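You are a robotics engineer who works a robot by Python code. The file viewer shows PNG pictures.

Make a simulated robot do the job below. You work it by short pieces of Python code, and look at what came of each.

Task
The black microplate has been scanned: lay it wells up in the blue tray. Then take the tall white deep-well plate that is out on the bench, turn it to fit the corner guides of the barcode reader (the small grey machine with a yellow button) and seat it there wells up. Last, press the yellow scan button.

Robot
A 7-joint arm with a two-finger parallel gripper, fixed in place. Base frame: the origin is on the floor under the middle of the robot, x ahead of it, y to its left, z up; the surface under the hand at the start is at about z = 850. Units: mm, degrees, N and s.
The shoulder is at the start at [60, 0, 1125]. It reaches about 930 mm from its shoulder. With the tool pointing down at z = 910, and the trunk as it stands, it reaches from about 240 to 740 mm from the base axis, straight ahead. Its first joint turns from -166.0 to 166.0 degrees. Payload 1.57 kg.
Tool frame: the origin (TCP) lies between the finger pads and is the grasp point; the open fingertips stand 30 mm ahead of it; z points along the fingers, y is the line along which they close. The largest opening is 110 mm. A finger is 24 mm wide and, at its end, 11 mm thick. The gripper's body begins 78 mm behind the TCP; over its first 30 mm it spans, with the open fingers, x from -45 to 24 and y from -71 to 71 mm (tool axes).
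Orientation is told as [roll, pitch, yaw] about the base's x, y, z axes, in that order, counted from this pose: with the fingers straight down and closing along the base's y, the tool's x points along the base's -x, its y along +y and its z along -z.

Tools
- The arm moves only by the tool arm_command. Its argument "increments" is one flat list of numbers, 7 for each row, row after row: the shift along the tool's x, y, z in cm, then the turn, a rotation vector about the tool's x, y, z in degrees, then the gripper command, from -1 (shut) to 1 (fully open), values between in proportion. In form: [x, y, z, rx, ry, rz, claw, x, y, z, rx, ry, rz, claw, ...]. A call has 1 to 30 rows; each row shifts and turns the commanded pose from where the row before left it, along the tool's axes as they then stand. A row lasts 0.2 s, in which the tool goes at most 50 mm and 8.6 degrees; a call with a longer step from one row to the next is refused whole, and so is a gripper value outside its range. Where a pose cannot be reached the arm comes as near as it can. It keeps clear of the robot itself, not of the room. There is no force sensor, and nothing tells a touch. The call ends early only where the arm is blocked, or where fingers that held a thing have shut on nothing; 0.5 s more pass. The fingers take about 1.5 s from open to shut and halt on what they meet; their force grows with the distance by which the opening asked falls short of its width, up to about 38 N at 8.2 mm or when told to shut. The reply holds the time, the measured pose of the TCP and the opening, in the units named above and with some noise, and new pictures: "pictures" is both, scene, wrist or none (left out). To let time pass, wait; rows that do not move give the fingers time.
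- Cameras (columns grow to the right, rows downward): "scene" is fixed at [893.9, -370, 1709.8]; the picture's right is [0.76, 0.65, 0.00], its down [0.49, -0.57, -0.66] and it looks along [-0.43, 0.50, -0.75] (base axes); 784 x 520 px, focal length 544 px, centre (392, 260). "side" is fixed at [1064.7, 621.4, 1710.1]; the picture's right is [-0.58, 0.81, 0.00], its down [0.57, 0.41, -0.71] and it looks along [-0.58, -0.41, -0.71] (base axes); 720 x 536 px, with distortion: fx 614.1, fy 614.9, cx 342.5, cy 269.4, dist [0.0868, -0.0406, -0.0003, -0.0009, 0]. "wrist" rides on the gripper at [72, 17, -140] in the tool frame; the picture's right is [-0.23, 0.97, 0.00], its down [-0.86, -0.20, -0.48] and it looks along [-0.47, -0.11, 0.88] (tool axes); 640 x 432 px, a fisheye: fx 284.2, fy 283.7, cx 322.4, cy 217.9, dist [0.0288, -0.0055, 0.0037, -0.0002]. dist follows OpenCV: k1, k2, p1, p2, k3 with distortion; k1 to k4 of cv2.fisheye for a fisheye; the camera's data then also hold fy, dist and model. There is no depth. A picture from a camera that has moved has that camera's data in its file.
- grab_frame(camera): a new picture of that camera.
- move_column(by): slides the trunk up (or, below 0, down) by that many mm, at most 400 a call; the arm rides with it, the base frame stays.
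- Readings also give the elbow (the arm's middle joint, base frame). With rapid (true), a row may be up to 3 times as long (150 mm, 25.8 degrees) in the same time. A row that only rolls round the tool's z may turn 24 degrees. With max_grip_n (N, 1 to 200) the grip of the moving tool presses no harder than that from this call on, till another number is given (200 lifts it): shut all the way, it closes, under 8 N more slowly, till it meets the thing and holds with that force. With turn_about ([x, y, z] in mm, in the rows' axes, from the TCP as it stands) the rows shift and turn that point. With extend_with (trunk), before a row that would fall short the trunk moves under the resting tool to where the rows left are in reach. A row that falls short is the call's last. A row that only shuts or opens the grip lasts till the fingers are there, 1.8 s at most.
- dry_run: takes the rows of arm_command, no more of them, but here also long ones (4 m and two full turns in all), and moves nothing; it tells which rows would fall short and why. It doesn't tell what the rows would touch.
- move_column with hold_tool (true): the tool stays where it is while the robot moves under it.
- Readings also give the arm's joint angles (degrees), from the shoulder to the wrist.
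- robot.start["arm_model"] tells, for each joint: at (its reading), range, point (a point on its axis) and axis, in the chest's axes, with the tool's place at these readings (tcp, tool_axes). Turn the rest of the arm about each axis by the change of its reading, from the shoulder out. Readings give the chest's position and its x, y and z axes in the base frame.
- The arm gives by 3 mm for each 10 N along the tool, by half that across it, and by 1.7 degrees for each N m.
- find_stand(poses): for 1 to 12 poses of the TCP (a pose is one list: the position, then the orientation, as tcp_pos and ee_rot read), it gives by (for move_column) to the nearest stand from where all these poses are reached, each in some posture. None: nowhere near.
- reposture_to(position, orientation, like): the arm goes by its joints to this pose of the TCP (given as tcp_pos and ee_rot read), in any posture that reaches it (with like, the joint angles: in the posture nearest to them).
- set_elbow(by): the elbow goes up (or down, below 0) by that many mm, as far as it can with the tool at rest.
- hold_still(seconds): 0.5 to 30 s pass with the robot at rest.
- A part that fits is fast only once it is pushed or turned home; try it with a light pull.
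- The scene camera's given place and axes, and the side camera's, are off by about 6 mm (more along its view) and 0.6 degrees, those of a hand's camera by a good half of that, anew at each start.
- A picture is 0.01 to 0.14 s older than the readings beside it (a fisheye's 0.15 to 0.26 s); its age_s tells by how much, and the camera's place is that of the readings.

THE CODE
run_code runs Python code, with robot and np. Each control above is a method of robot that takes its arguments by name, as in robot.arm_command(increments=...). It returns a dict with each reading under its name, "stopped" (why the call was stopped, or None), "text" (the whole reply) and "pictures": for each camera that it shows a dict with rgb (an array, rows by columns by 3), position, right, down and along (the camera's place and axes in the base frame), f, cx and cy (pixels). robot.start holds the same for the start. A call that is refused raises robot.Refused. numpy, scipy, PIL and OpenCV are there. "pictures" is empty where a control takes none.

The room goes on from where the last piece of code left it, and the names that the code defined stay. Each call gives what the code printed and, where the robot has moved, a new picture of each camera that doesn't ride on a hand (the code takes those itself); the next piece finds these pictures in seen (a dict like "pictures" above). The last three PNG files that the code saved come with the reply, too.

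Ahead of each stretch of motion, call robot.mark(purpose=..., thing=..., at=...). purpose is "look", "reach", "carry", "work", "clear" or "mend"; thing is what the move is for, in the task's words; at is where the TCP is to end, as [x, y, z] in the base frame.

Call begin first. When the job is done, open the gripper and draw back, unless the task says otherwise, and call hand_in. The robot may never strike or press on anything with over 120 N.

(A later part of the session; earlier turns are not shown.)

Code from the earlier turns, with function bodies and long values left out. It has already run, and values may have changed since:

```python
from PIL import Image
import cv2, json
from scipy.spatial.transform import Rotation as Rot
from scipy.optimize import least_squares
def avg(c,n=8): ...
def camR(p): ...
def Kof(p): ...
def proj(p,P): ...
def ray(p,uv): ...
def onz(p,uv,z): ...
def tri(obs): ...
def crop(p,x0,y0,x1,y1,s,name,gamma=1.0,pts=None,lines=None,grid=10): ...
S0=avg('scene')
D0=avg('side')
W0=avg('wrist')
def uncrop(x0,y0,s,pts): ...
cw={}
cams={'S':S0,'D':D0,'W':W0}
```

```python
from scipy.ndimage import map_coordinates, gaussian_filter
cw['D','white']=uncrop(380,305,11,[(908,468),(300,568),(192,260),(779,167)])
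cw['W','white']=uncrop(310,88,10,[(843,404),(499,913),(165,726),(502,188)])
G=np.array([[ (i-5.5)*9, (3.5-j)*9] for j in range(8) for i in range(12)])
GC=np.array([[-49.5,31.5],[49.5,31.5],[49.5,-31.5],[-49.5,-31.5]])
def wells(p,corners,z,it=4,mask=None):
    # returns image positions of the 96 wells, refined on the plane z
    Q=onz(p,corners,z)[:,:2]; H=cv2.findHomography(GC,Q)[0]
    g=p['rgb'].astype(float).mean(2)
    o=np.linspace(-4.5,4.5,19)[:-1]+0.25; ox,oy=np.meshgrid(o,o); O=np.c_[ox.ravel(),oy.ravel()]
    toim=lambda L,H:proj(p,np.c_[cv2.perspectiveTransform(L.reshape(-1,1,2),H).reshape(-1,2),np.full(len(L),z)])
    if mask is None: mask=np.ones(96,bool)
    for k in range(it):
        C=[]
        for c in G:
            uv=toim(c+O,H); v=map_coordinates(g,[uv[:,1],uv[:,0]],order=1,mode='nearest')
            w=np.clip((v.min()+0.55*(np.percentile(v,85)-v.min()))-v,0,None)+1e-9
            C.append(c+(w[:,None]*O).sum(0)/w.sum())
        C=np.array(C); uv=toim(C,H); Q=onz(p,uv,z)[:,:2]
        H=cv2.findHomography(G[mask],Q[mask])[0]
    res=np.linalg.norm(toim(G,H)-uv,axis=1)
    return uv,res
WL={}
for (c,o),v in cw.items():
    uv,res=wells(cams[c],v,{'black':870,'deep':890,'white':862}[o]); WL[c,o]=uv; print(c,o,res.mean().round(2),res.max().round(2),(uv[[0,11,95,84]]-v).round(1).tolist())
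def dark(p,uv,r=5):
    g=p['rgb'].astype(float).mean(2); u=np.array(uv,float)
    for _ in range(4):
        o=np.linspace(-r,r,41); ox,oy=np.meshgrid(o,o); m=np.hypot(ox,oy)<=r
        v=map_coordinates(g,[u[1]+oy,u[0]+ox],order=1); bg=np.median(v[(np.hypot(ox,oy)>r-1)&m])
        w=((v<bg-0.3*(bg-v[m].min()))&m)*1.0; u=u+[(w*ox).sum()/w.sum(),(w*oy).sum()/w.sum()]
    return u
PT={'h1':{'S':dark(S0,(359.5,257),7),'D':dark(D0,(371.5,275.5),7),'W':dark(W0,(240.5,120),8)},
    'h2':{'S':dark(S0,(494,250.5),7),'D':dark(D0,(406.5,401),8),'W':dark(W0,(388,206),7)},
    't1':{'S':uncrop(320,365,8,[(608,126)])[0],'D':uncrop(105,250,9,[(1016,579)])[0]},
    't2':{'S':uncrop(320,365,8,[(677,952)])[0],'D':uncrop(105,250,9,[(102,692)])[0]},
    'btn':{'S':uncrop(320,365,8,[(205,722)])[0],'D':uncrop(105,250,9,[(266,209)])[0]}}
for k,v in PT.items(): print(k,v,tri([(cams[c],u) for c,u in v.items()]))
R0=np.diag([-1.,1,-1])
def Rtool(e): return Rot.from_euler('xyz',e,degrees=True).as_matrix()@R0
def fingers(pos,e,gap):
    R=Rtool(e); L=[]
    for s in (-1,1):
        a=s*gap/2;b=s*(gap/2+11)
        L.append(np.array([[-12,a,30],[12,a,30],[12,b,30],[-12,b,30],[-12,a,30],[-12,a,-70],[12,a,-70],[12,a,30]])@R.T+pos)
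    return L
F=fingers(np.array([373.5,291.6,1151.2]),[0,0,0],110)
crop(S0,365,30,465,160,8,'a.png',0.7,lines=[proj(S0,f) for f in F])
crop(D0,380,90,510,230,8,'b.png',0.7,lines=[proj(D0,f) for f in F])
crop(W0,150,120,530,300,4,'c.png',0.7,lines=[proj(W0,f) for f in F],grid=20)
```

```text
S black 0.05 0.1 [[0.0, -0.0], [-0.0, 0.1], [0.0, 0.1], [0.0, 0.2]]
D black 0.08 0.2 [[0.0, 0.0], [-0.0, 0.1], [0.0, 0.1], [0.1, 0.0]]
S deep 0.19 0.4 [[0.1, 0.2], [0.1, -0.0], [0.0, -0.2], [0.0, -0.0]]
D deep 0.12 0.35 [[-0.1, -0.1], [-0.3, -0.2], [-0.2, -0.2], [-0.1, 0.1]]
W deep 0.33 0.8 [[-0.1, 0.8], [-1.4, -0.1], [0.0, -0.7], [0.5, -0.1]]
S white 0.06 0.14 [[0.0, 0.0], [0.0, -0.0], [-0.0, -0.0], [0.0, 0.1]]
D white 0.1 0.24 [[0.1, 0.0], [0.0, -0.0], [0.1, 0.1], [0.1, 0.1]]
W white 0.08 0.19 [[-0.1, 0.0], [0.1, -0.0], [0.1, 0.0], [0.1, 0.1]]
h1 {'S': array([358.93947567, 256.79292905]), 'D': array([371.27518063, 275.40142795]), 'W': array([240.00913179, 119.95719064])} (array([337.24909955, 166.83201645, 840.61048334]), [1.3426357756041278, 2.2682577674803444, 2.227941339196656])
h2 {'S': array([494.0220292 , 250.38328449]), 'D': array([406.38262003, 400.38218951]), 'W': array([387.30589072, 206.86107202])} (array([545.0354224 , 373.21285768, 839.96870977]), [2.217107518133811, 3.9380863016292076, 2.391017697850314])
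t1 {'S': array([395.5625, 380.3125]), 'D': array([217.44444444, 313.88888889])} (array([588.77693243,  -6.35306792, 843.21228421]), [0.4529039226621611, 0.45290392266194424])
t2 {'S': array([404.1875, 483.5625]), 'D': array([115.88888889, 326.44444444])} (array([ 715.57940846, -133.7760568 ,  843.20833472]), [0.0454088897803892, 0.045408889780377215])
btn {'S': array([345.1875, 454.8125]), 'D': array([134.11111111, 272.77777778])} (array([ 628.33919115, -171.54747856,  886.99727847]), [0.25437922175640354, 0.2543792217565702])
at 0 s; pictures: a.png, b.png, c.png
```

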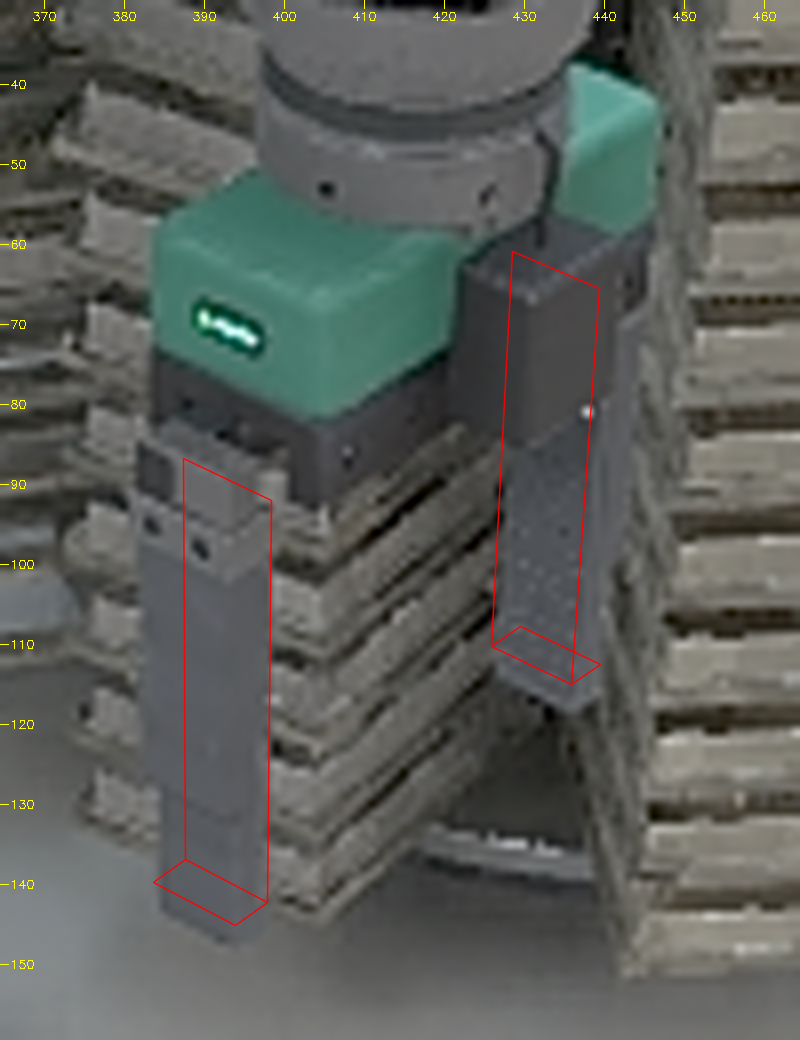

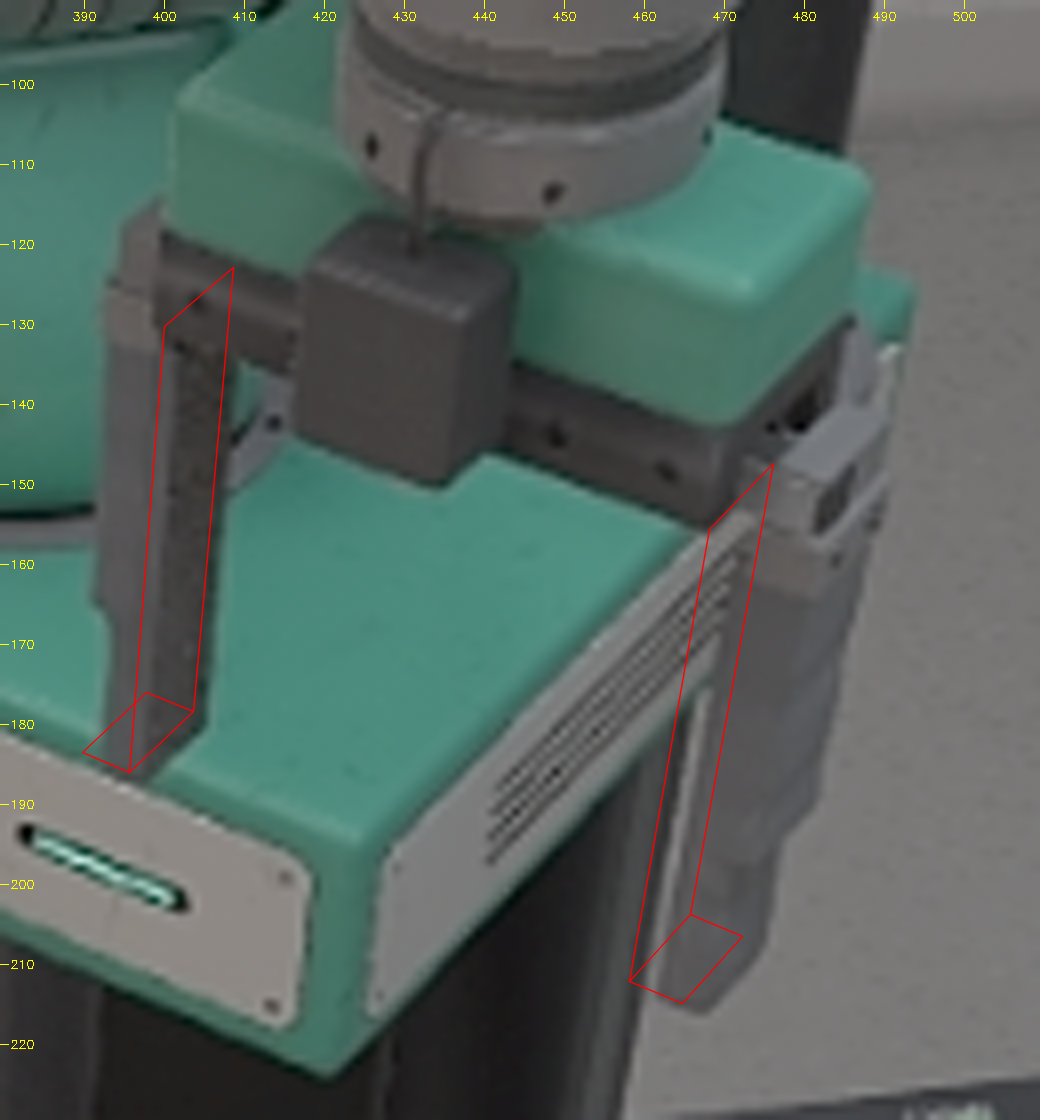

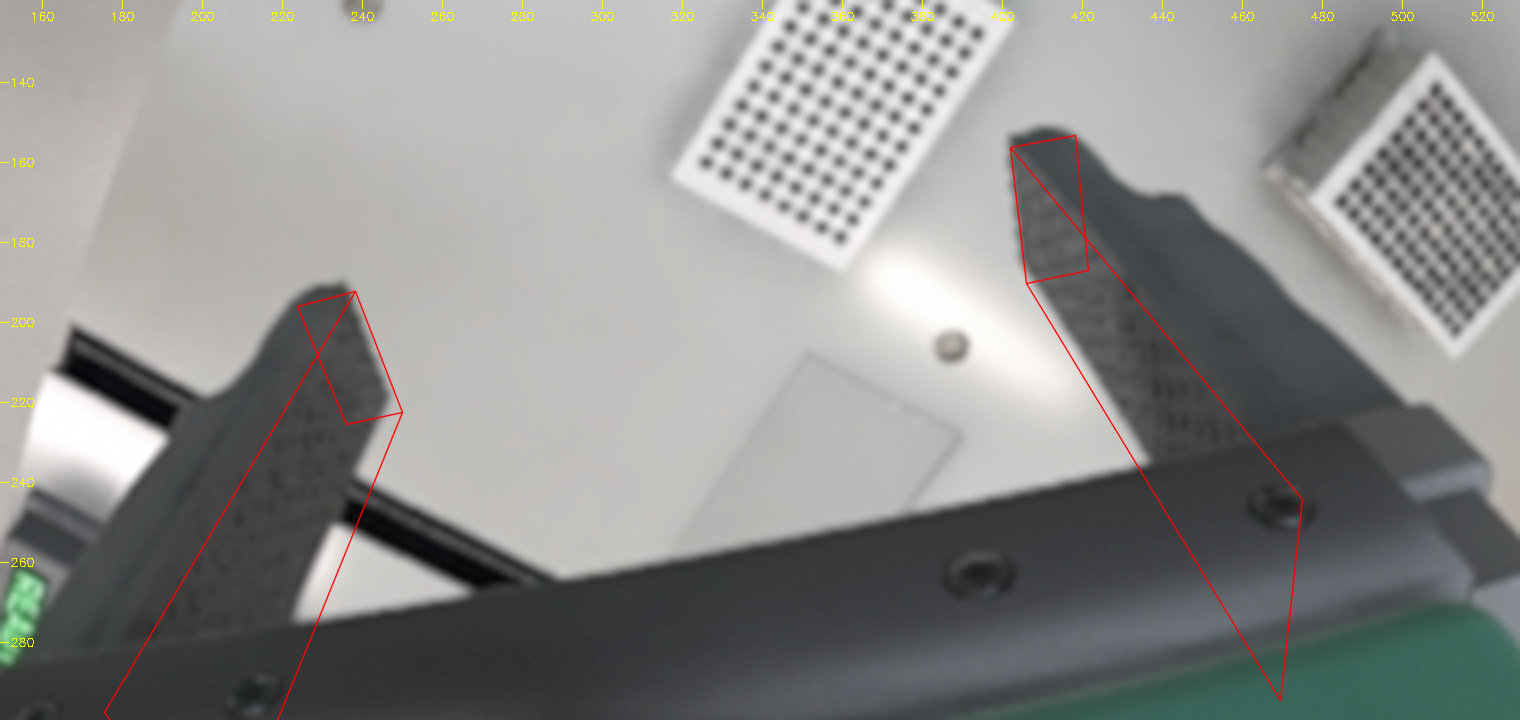

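```python
def cropa(p,x0,y0,x1,y1,s,gamma=0.7,grid=5,**k):
    crop(p,x0,y0,x1,y1,s,'/tmp/t.bmp',gamma,grid=grid,**k); return np.array(Image.open('/tmp/t.bmp'))
Image.fromarray(np.hstack([cropa(S0,375,125,410,155,20),cropa(S0,415,95,450,125,20)])).save('a.png')
Image.fromarray(np.hstack([cropa(D0,382,165,417,195,20),cropa(D0,450,195,485,225,20)])).save('b.png')
Image.fromarray(np.hstack([cropa(W0,205,180,265,240,12,grid=10),cropa(W0,385,142,445,202,12,grid=10)])).save('c.png')
```

```text
at 0 s; pictures: a.png, b.png, c.png
```

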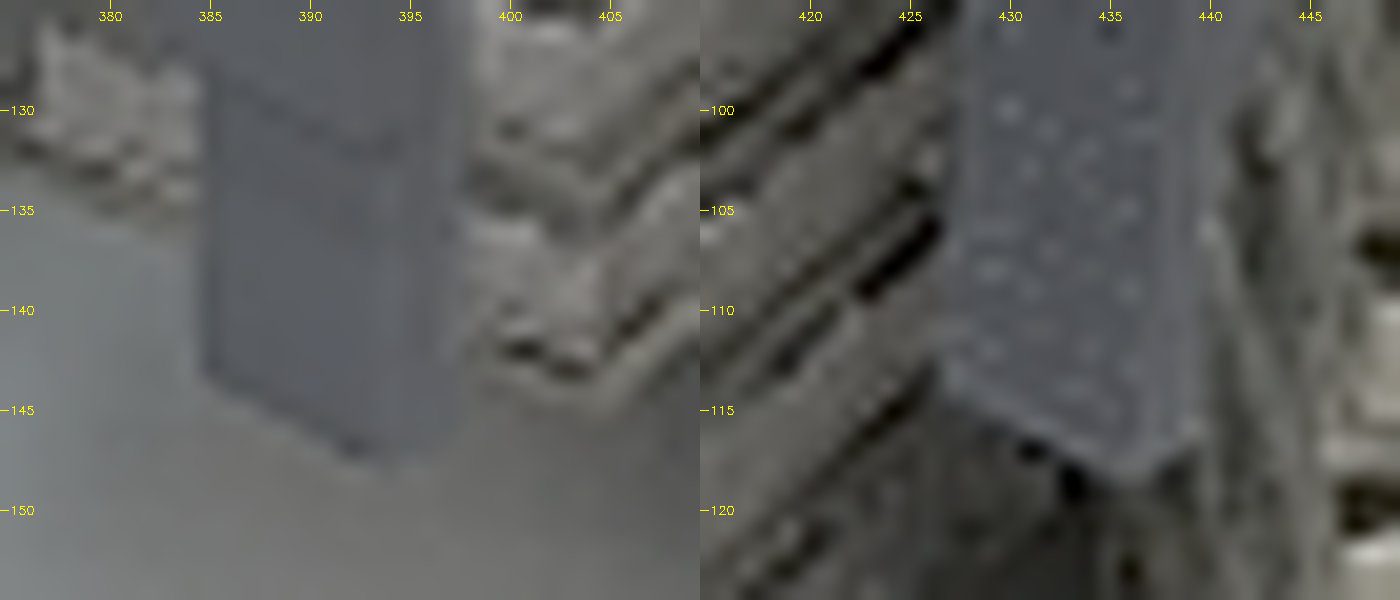

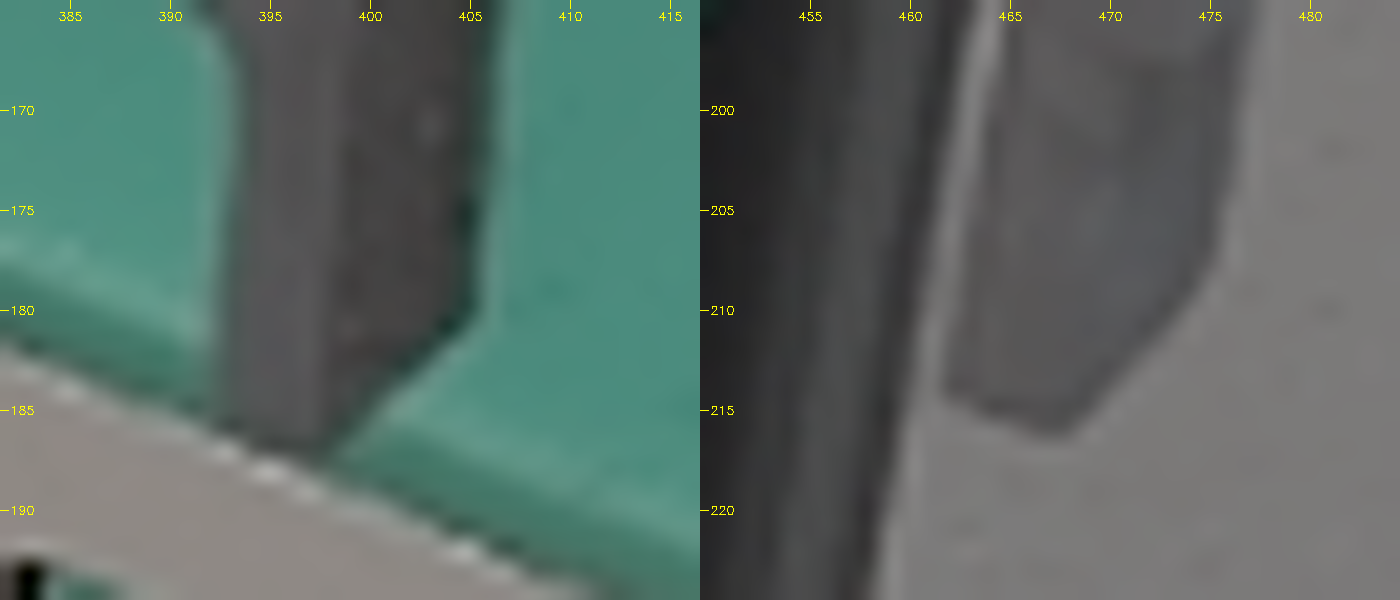

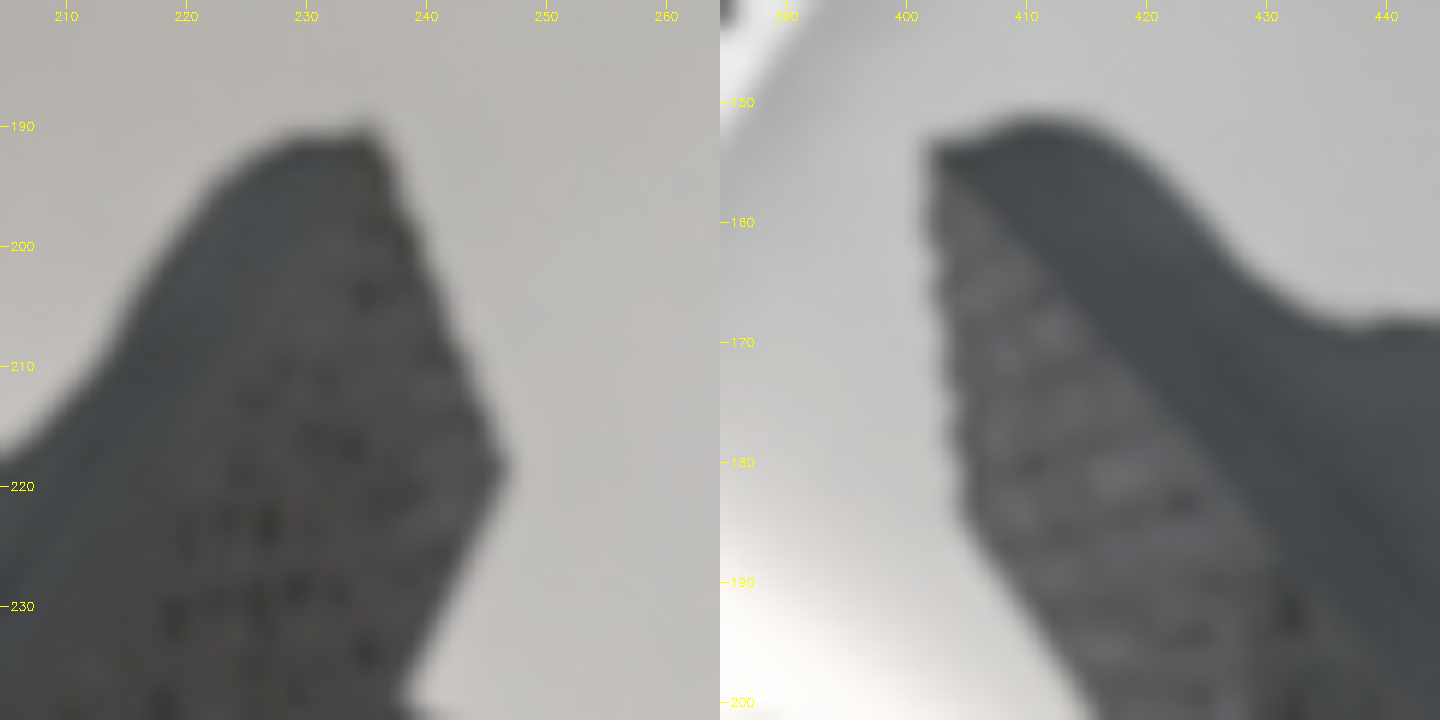

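```python
def snap(c,n=8):
    rs=[robot.grab_frame(camera=c) for _ in range(n)]
    ps=[r['pictures'][c] for r in rs]
    p=dict(ps[-1]); p['rgb']=np.mean([q['rgb'].astype(float) for q in ps],0).round().astype(np.uint8)
    for k in ['position','right','down','along']: p[k]=np.mean([q[k] for q in ps],0)
    if 'tcp_pos' in rs[0]:
        p['tcp']=np.mean([r['tcp_pos'] for r in rs],0); p['ee']=np.mean([r['ee_rot'] for r in rs],0); p['gap']=np.mean([r['finger_gap'] for r in rs])
    p['sd']=np.std([q['position'] for q in ps],0)
    return p
r=robot.grab_frame(camera='wrist'); print(r.keys(), r['text'])
w=snap('wrist'); print({k:v for k,v in w.items() if k!='rgb'})
```

```text
dict_keys(['stopped', 'text', 'taken', 'pictures']) taken
{'position': array([ 302.5,  308.2, 1292.2]), 'right': array([2.268e-01, 9.739e-01, 8.000e-04]), 'down': array([ 0.8551, -0.1995,  0.4786]), 'along': array([ 0.4664, -0.1078, -0.878 ]), 'f': 284.2, 'cx': 322.4, 'cy': 217.9, 'fy': 283.7, 'dist': array([ 0.0288, -0.0055,  0.0037, -0.0002]), 'model': 'fisheye', 'age_s': 0.188, 'sd': array([0., 0., 0.])}
at 0 s; pictures: none, as the robot has not moved
```

```python
def adj(p,d):
    q=dict(p); R=camR(p); q['position']=p['position']+R.T@d[:3]
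    R2=Rot.from_rotvec(np.radians(d[3:])).as_matrix()@R
    q['right'],q['down'],q['along']=R2; return q
T0=(np.array([373.45,291.6,1151.2]),np.array([0.03,0,0]))
Rt=Rtool(T0[1])
WT=dict(W0); WT['position']=Rt.T@(W0['position']-T0[0])
for k in['right','down','along']: WT[k]=Rt.T@W0[k]
print(WT['position'],camR(WT))
views={'S':('S',S0),'D':('D',D0),'W':('W',W0)}
GO=[(c,o,G,WL[c,o],1.0 if (c,o)==('W','deep') else 0.5) for (c,o) in WL]
def tl(T,L): return np.array(L,float)@Rtool(T[1]).T+T[0]
AN=[('S',tl(T0,[[11.5,55,30],[-11.5,55,30],[11.5,-65.5,30],[-11.5,-65.5,30]]),np.array([(426.3,113.8),(435.8,118.8),(384.3,143.3),(393.8,148.3)]),0.7),
    ('D',tl(T0,[[-11.5,-55,30],[11.5,-55,30],[-11.5,55,30],[-11.5,65.5,30],[11.5,65.5,30]]),np.array([(397.6,187.7),(405.5,180.3),(461.4,214.3),(467.6,216.8),(475.4,208.3)]),0.7)]
FT=[(110,np.array([(235.7,189.3),(247.2,218.6),(401.4,153.0),(404.3,184.8)]))]
OB={'black':[652,-70,872,-45],'deep':[506,600,890,42],'white':[430,330,862,-45]}
def place(o,L,s=1.0):
    a=np.radians(o[3]); L=np.array(L,float); c,sn=np.cos(a),np.sin(a)
    dz=L[:,2] if L.shape[1]>2 else 0
    return np.c_[o[0]+s*(c*L[:,0]-sn*L[:,1]),o[1]+s*(sn*L[:,0]+c*L[:,1]),o[2]+dz+0*L[:,0]]
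def BA(verbose=True):
    names=[];x0=[]
    def add(n,v): names.append((n,len(x0),len(v))); x0.extend(v)
    for c in 'SDW': add('c'+c,[0]*6)
    for v,(c,p) in views.items():
        if c=='W': add('v'+v,[0]*6)
    for o,v in OB.items(): add('o'+o,list(v))
    for o in ['black','deep','white']: add('s'+o,[1.,1.])
    for k,v in PT.items(): add('p'+k,list(tri([(views[c][1],u) for c,u in v.items()])[0]))
    add('fw',[11.4,30.])
    un=lambda x:{n:x[i:i+l] for n,i,l in names}
    def cam(X,v):
        c,p=views[v]
        if c=='W': p=adj(p,X['v'+v])
        return adj(p,X['c'+c])
    def f(x,rep=False):
        X=un(x); r=[]; C={v:cam(X,v) for v in views}
        for c in 'SD': r+= [X['c'+c]/np.array([4,4,7,.4,.4,.4])]
        r+=[X['cW']/np.array([2.2,2.2,3.5,.25,.25,.25])]
        for v,(c,p) in views.items():
            if c=='W': r+=[X['v'+v]/np.array([.5,.5,.5,.08,.08,.08])]
        for o in ['black','deep','white']: r+=[(X['s'+o]-1)/(0.01 if o=='deep' else 0.003)]
        for v,o,L,uv,sg in GO:
            e=proj(C[v],place(X['o'+o],L*X['s'+o.rstrip('0123456789')]))-uv; r+=[e.ravel()/sg]
            if rep: print(v,o,e.mean(0).round(2),e.std().round(2))
        for k,ob in PT.items():
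            for v,uv in ob.items():
                e=proj(C[v],X['p'+k])[0]-uv; r+=[e/(0.6 if k in('h1','h2') else 0.35)]
                if rep: print(k,v,e.round(2))
        for v,P,uv,sg in AN:
            e=proj(C[v],P)-uv; r+=[e.ravel()/sg]
            if rep: print('anchor',v,e.round(1).tolist())
        wt=adj(WT,X['cW']); w,zt=X['fw']; r+=[(X['fw']-[11.5,30])/[0.6,0.5]]
        for g,uv in FT:
            e=proj(wt,[[w,-g/2,zt],[-w,-g/2,zt],[w,g/2,zt],[-w,g/2,zt]])-uv; r+=[e.ravel()/0.5]
            if rep: print('tips',e.round(1).tolist())
        return np.concatenate(r)
    s=least_squares(f,np.array(x0,float),x_scale='jac'); X=un(s.x)
    sd=un(np.sqrt(np.diag(np.linalg.inv(s.jac.T@s.jac))))
    if verbose:
        f(s.x,True)
        for n in X: print(n,X[n].round(3 if n[0]=='s' else 2),'+-',sd[n].round(2))
    return X,{v:cam(X,v) for v in views}
np.set_printoptions(suppress=True,linewidth=160)
X,C=BA()
```

```text
[  70.95         16.67382515 -140.99128893] [[-2.26776580e-01  9.73946753e-01 -3.23550281e-04]
 [-8.55047250e-01 -1.99250716e-01 -4.78741426e-01]
 [-4.66333125e-01 -1.08290693e-01  8.77955889e-01]]
S black [0. 0.] 0.04
D black [-0. -0.] 0.07
S deep [ 0. -0.] 0.15
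D deep [-0.  0.] 0.1
W deep [ 0.01 -0.01] 0.3
S white [-0.    0.01] 0.05
D white [0.01 0.  ] 0.08
W white [-0.    0.01] 0.07
h1 S [0.18 0.07]
h1 D [ 0.1  -0.01]
h1 W [-0.14 -0.03]
h2 S [ 0.05 -0.14]
h2 D [-0.35 -0.  ]
h2 W [ 0.2  -0.23]
t1 S [0.05 0.06]
t1 D [ 0.05 -0.06]
t2 S [0.02 0.03]
t2 D [ 0.03 -0.03]
btn S [-0.07 -0.09]
btn D [-0.1  0.1]
anchor S [[-0.1, 0.1], [-0.0, -0.3], [-0.2, -0.3], [0.1, -0.1]]
anchor D [[0.4, -0.1], [0.2, 0.1], [-0.4, -0.6], [-0.2, -0.4], [-0.8, -0.0]]
tips [[0.4, -0.0], [0.1, -0.4], [-0.6, 0.0], [0.4, 0.5]]
cS [-1.98 -1.95 -0.88 -0.21 -0.18  0.32] +- [2.09 2.29 1.97 0.12 0.11 0.13]
cD [-3.29 -1.74  4.66 -0.1  -0.01 -0.1 ] +- [2.26 2.09 1.89 0.12 0.13 0.12]
cW [ 0.67  2.03  1.22  0.21 -0.2  -0.01] +- [0.55 0.61 0.6  0.17 0.15 0.11]
vW [-0.31  0.06 -0.33  0.02  0.01  0.02] +- [0.43 0.48 0.46 0.07 0.07 0.07]
oblack [653.69 -67.85 875.33 -45.07] +- [1.16 1.13 1.04 0.16]
odeep [508.2  595.63 892.91  41.58] +- [0.96 0.84 1.   0.16]
owhite [421.04 342.11 863.38 -43.05] +- [0.72 0.62 0.81 0.15]
sblack [1. 1.] +- [0. 0.]
sdeep [0.999 0.998] +- [0. 0.]
swhite [0.998 0.998] +- [0. 0.]
ph1 [340.99 167.82 849.63] +- [1.09 0.97 1.55]
ph2 [546.24 372.13 850.01] +- [1.08 1.01 1.42]
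pt1 [590.9  -4.9 853.8] +- [1.18 1.11 1.31]
pt2 [ 716.47 -131.    853.73] +- [1.38 1.37 1.46]
pbtn [ 629.9  -168.86  896.3 ] +- [1.37 1.26 1.45]
fw [11.33 29.71] +- [0.17 0.47]
at 0 s; pictures: none, as the robot has not moved
```

```python
ob=X['oblack'].copy(); od=X['odeep'].copy()
def loc(o,P):
    P=np.atleast_2d(P); a=np.radians(o[3]); d=P[:,:2]-o[:2]
    return np.c_[np.cos(a)*d[:,0]+np.sin(a)*d[:,1],-np.sin(a)*d[:,0]+np.cos(a)*d[:,1],P[:,2]]
def rect(p,o,z,xr,yr,s,gamma=0.8,boxes=(),step=10):
    xs=np.arange(xr[0]*s,xr[1]*s)/s; ys=np.arange(yr[1]*s,yr[0]*s,-1)/s; gx,gy=np.meshgrid(xs,ys)
    oo=np.array(o,float); oo[2]=z
    uv=proj(p,place(oo,np.c_[gx.ravel(),gy.ravel()])).astype(np.float32)
    im=cv2.remap(p['rgb'],uv[:,0].reshape(gx.shape),uv[:,1].reshape(gx.shape),cv2.INTER_CUBIC)
    im=((im/255.)**gamma*255).astype(np.uint8)
    T=lambda x,y:(int(round((x-xr[0])*s)),int(round((yr[1]-y)*s)))
    for x in range(int(np.ceil(xr[0]/step))*step,xr[1],step):
        u=T(x,0)[0]; cv2.line(im,(u,0),(u,8),(255,255,0),1); cv2.putText(im,str(x),(u-12,20),0,0.4,(255,255,0),1)
    for y in range(int(np.ceil(yr[0]/step))*step,yr[1],step):
        v=T(0,y)[1]; cv2.line(im,(0,v),(8,v),(255,255,0),1); cv2.putText(im,str(y),(10,v+4),0,0.4,(255,255,0),1)
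    for b in boxes: cv2.rectangle(im,T(b[0],b[1]),T(b[2],b[3]),(255,0,0),1)
    return im
FP=(-63.9,-42.75,63.9,42.75)
Image.fromarray(rect(C['S'],ob,866,(-100,100),(-125,75),5,boxes=[FP])).save('a.png')
Image.fromarray(rect(C['D'],ob,866,(-100,100),(-125,75),5,boxes=[FP])).save('b.png')
Image.fromarray(np.hstack([cropa(S0,475,350,615,495,6,grid=10),cropa(D0,78,365,238,510,6,grid=10)])).save('c.png')
for n,a,b in [('housing top near-inner',(292,826),(178,305)),('housing far-inner',(282,138),(918,226)),('housing near-outer',(95,842),(190,178)),('guide mid +y end1',(893,575),(428,787)),('guide mid +y end2',(878,375),(667,768)),('base corner',(948,872),(127,885)),('base corner2',(858,140),(970,775))]:
    P,e=tri([(C['S'],uncrop(320,365,8,[a])[0]),(C['D'],uncrop(105,250,9,[b])[0])]); print(n,loc(ob,P).round(1),np.round(e,1))
print('btn',loc(ob,X['pbtn']))
```

```text
housing top near-inner [[ 72.5 -72.4 887.6]] [0.1 0.1]
housing far-inner [[-74.  -71.1 886.2]] [1. 1.]
housing near-outer [[  73.1 -109.4  887.9]] [0.1 0.1]
guide mid +y end1 [[ 22.   48.3 867.7]] [1. 1.]
guide mid +y end2 [[-22.2  50.2 866.2]] [1.4 1.4]
base corner [[ 78.6  53.4 857.4]] [0.1 0.1]
base corner2 [[-79.6  53.9 858.1]] [0. 0.]
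btn [[ 54.69995334 -88.17915584 896.30204825]]
at 0 s; pictures: a.png, b.png, c.png
```

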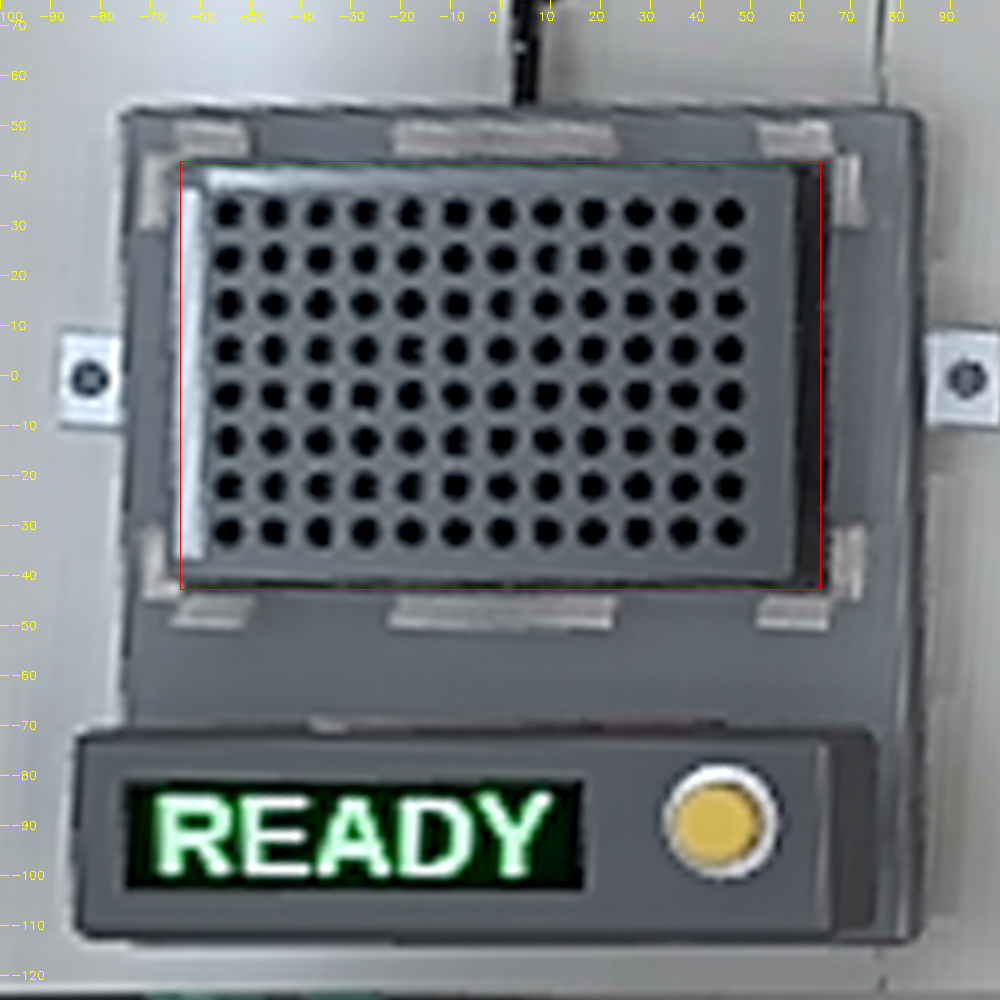

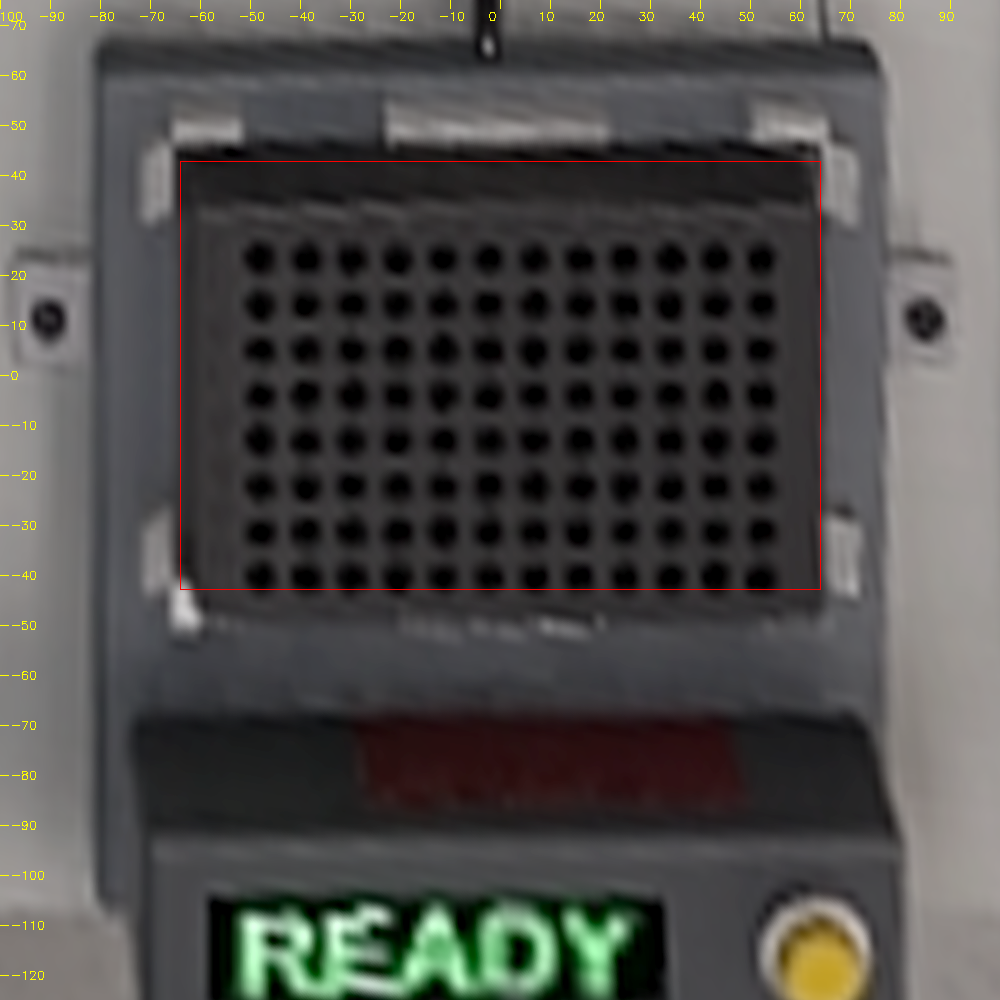

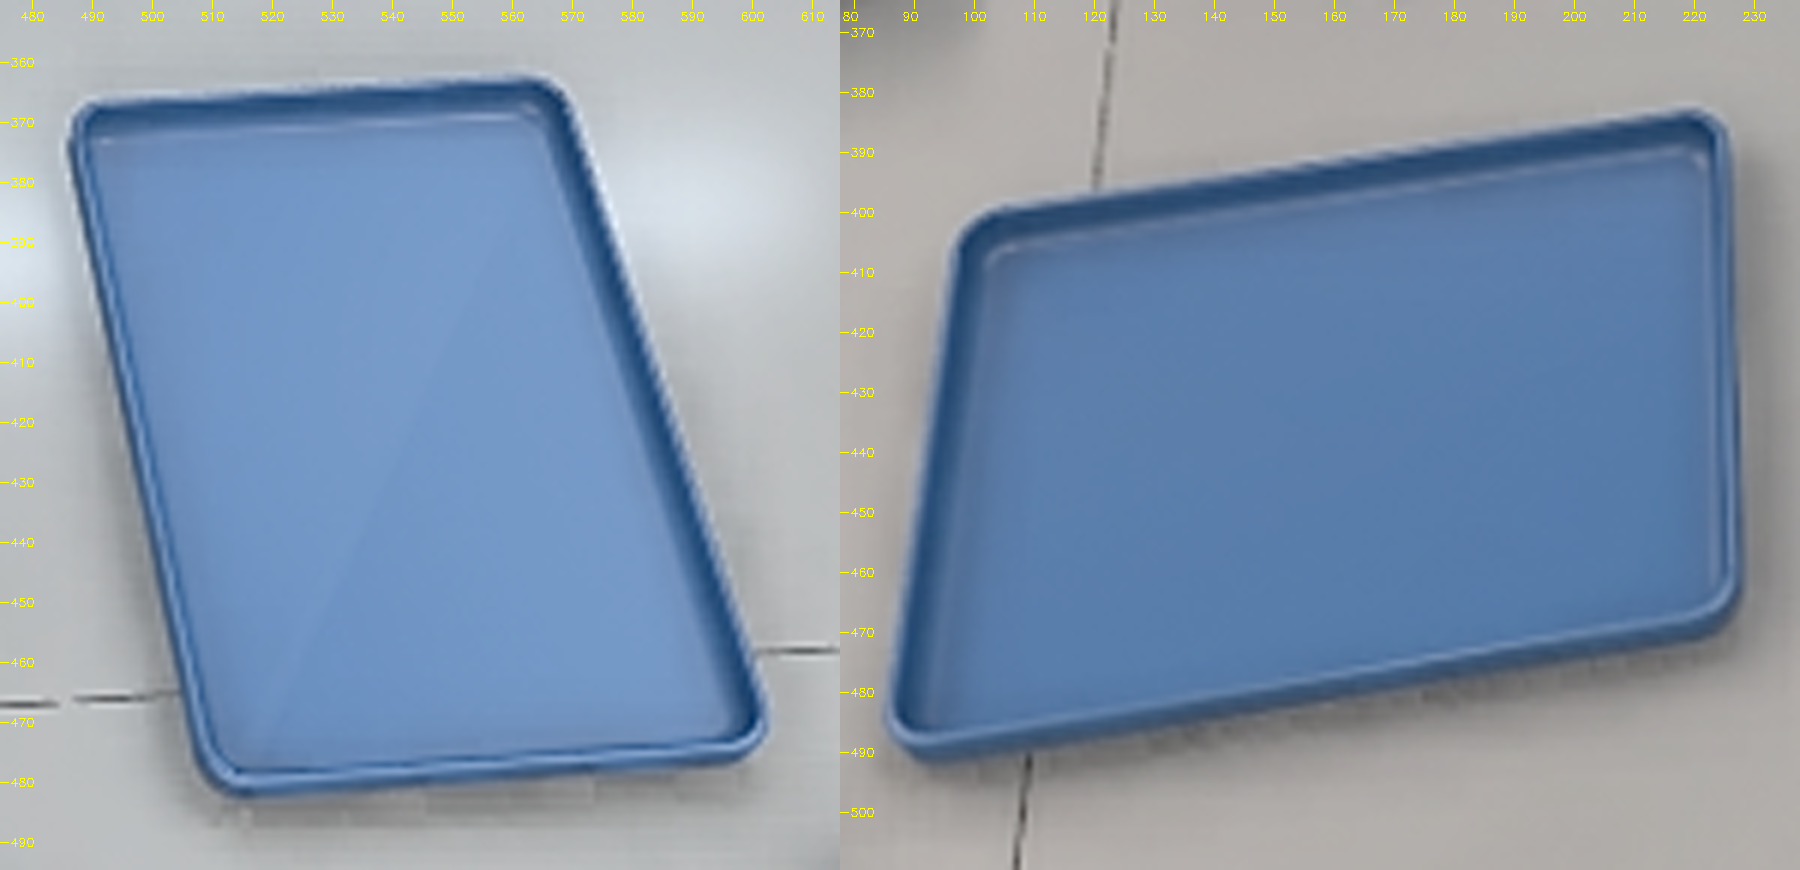

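```python
Image.fromarray(np.hstack([rect(C['S'],ob,865,(-140,140),(90,300),3,step=20),rect(C['D'],ob,865,(-140,140),(90,300),3,step=20)])).save('a.png')
Image.fromarray(np.hstack([rect(C['S'],od,od[2],(-90,90),(-90,70),5,boxes=[FP]),rect(C['D'],od,od[2],(-90,90),(-90,70),5,boxes=[FP])])).save('b.png')
o0=[0,0,850,0]
Image.fromarray(np.hstack([rect(C['S'],o0,850,(0,1000),(-400,1000),0.8,step=100),rect(C['D'],o0,850,(0,1000),(-400,1000),0.8,step=100)])).save('c.png')
tr=place(ob,[[0,190]])[0]; print(tr)
poses=[[653.7,-67.9,899,0,0,-45],[tr[0],tr[1],890,0,0,-45],[tr[0],tr[1],960,0,0,-45],[508,596,900,0,0,41.6],[508,596,1000,0,0,41.6],[630,-169,920,0,0,-45]]
print(robot.find_stand(poses=poses)['text'])
for p in poses: print(p,robot.find_stand(poses=[p])['text'])
```

```text
[788.19911761  66.3375694  875.33308116]
by: None
[653.7, -67.9, 899, 0, 0, -45] by: 0.0
[np.float64(788.1991176141297), np.float64(66.33756940384535), 890, 0, 0, -45] by: None
[np.float64(788.1991176141297), np.float64(66.33756940384535), 960, 0, 0, -45] by: None
[508, 596, 900, 0, 0, 41.6] by: None
[508, 596, 1000, 0, 0, 41.6] by: None
[630, -169, 920, 0, 0, -45] by: 0.0
at 0 s; pictures: scene, side, a.png, b.png, c.png
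```

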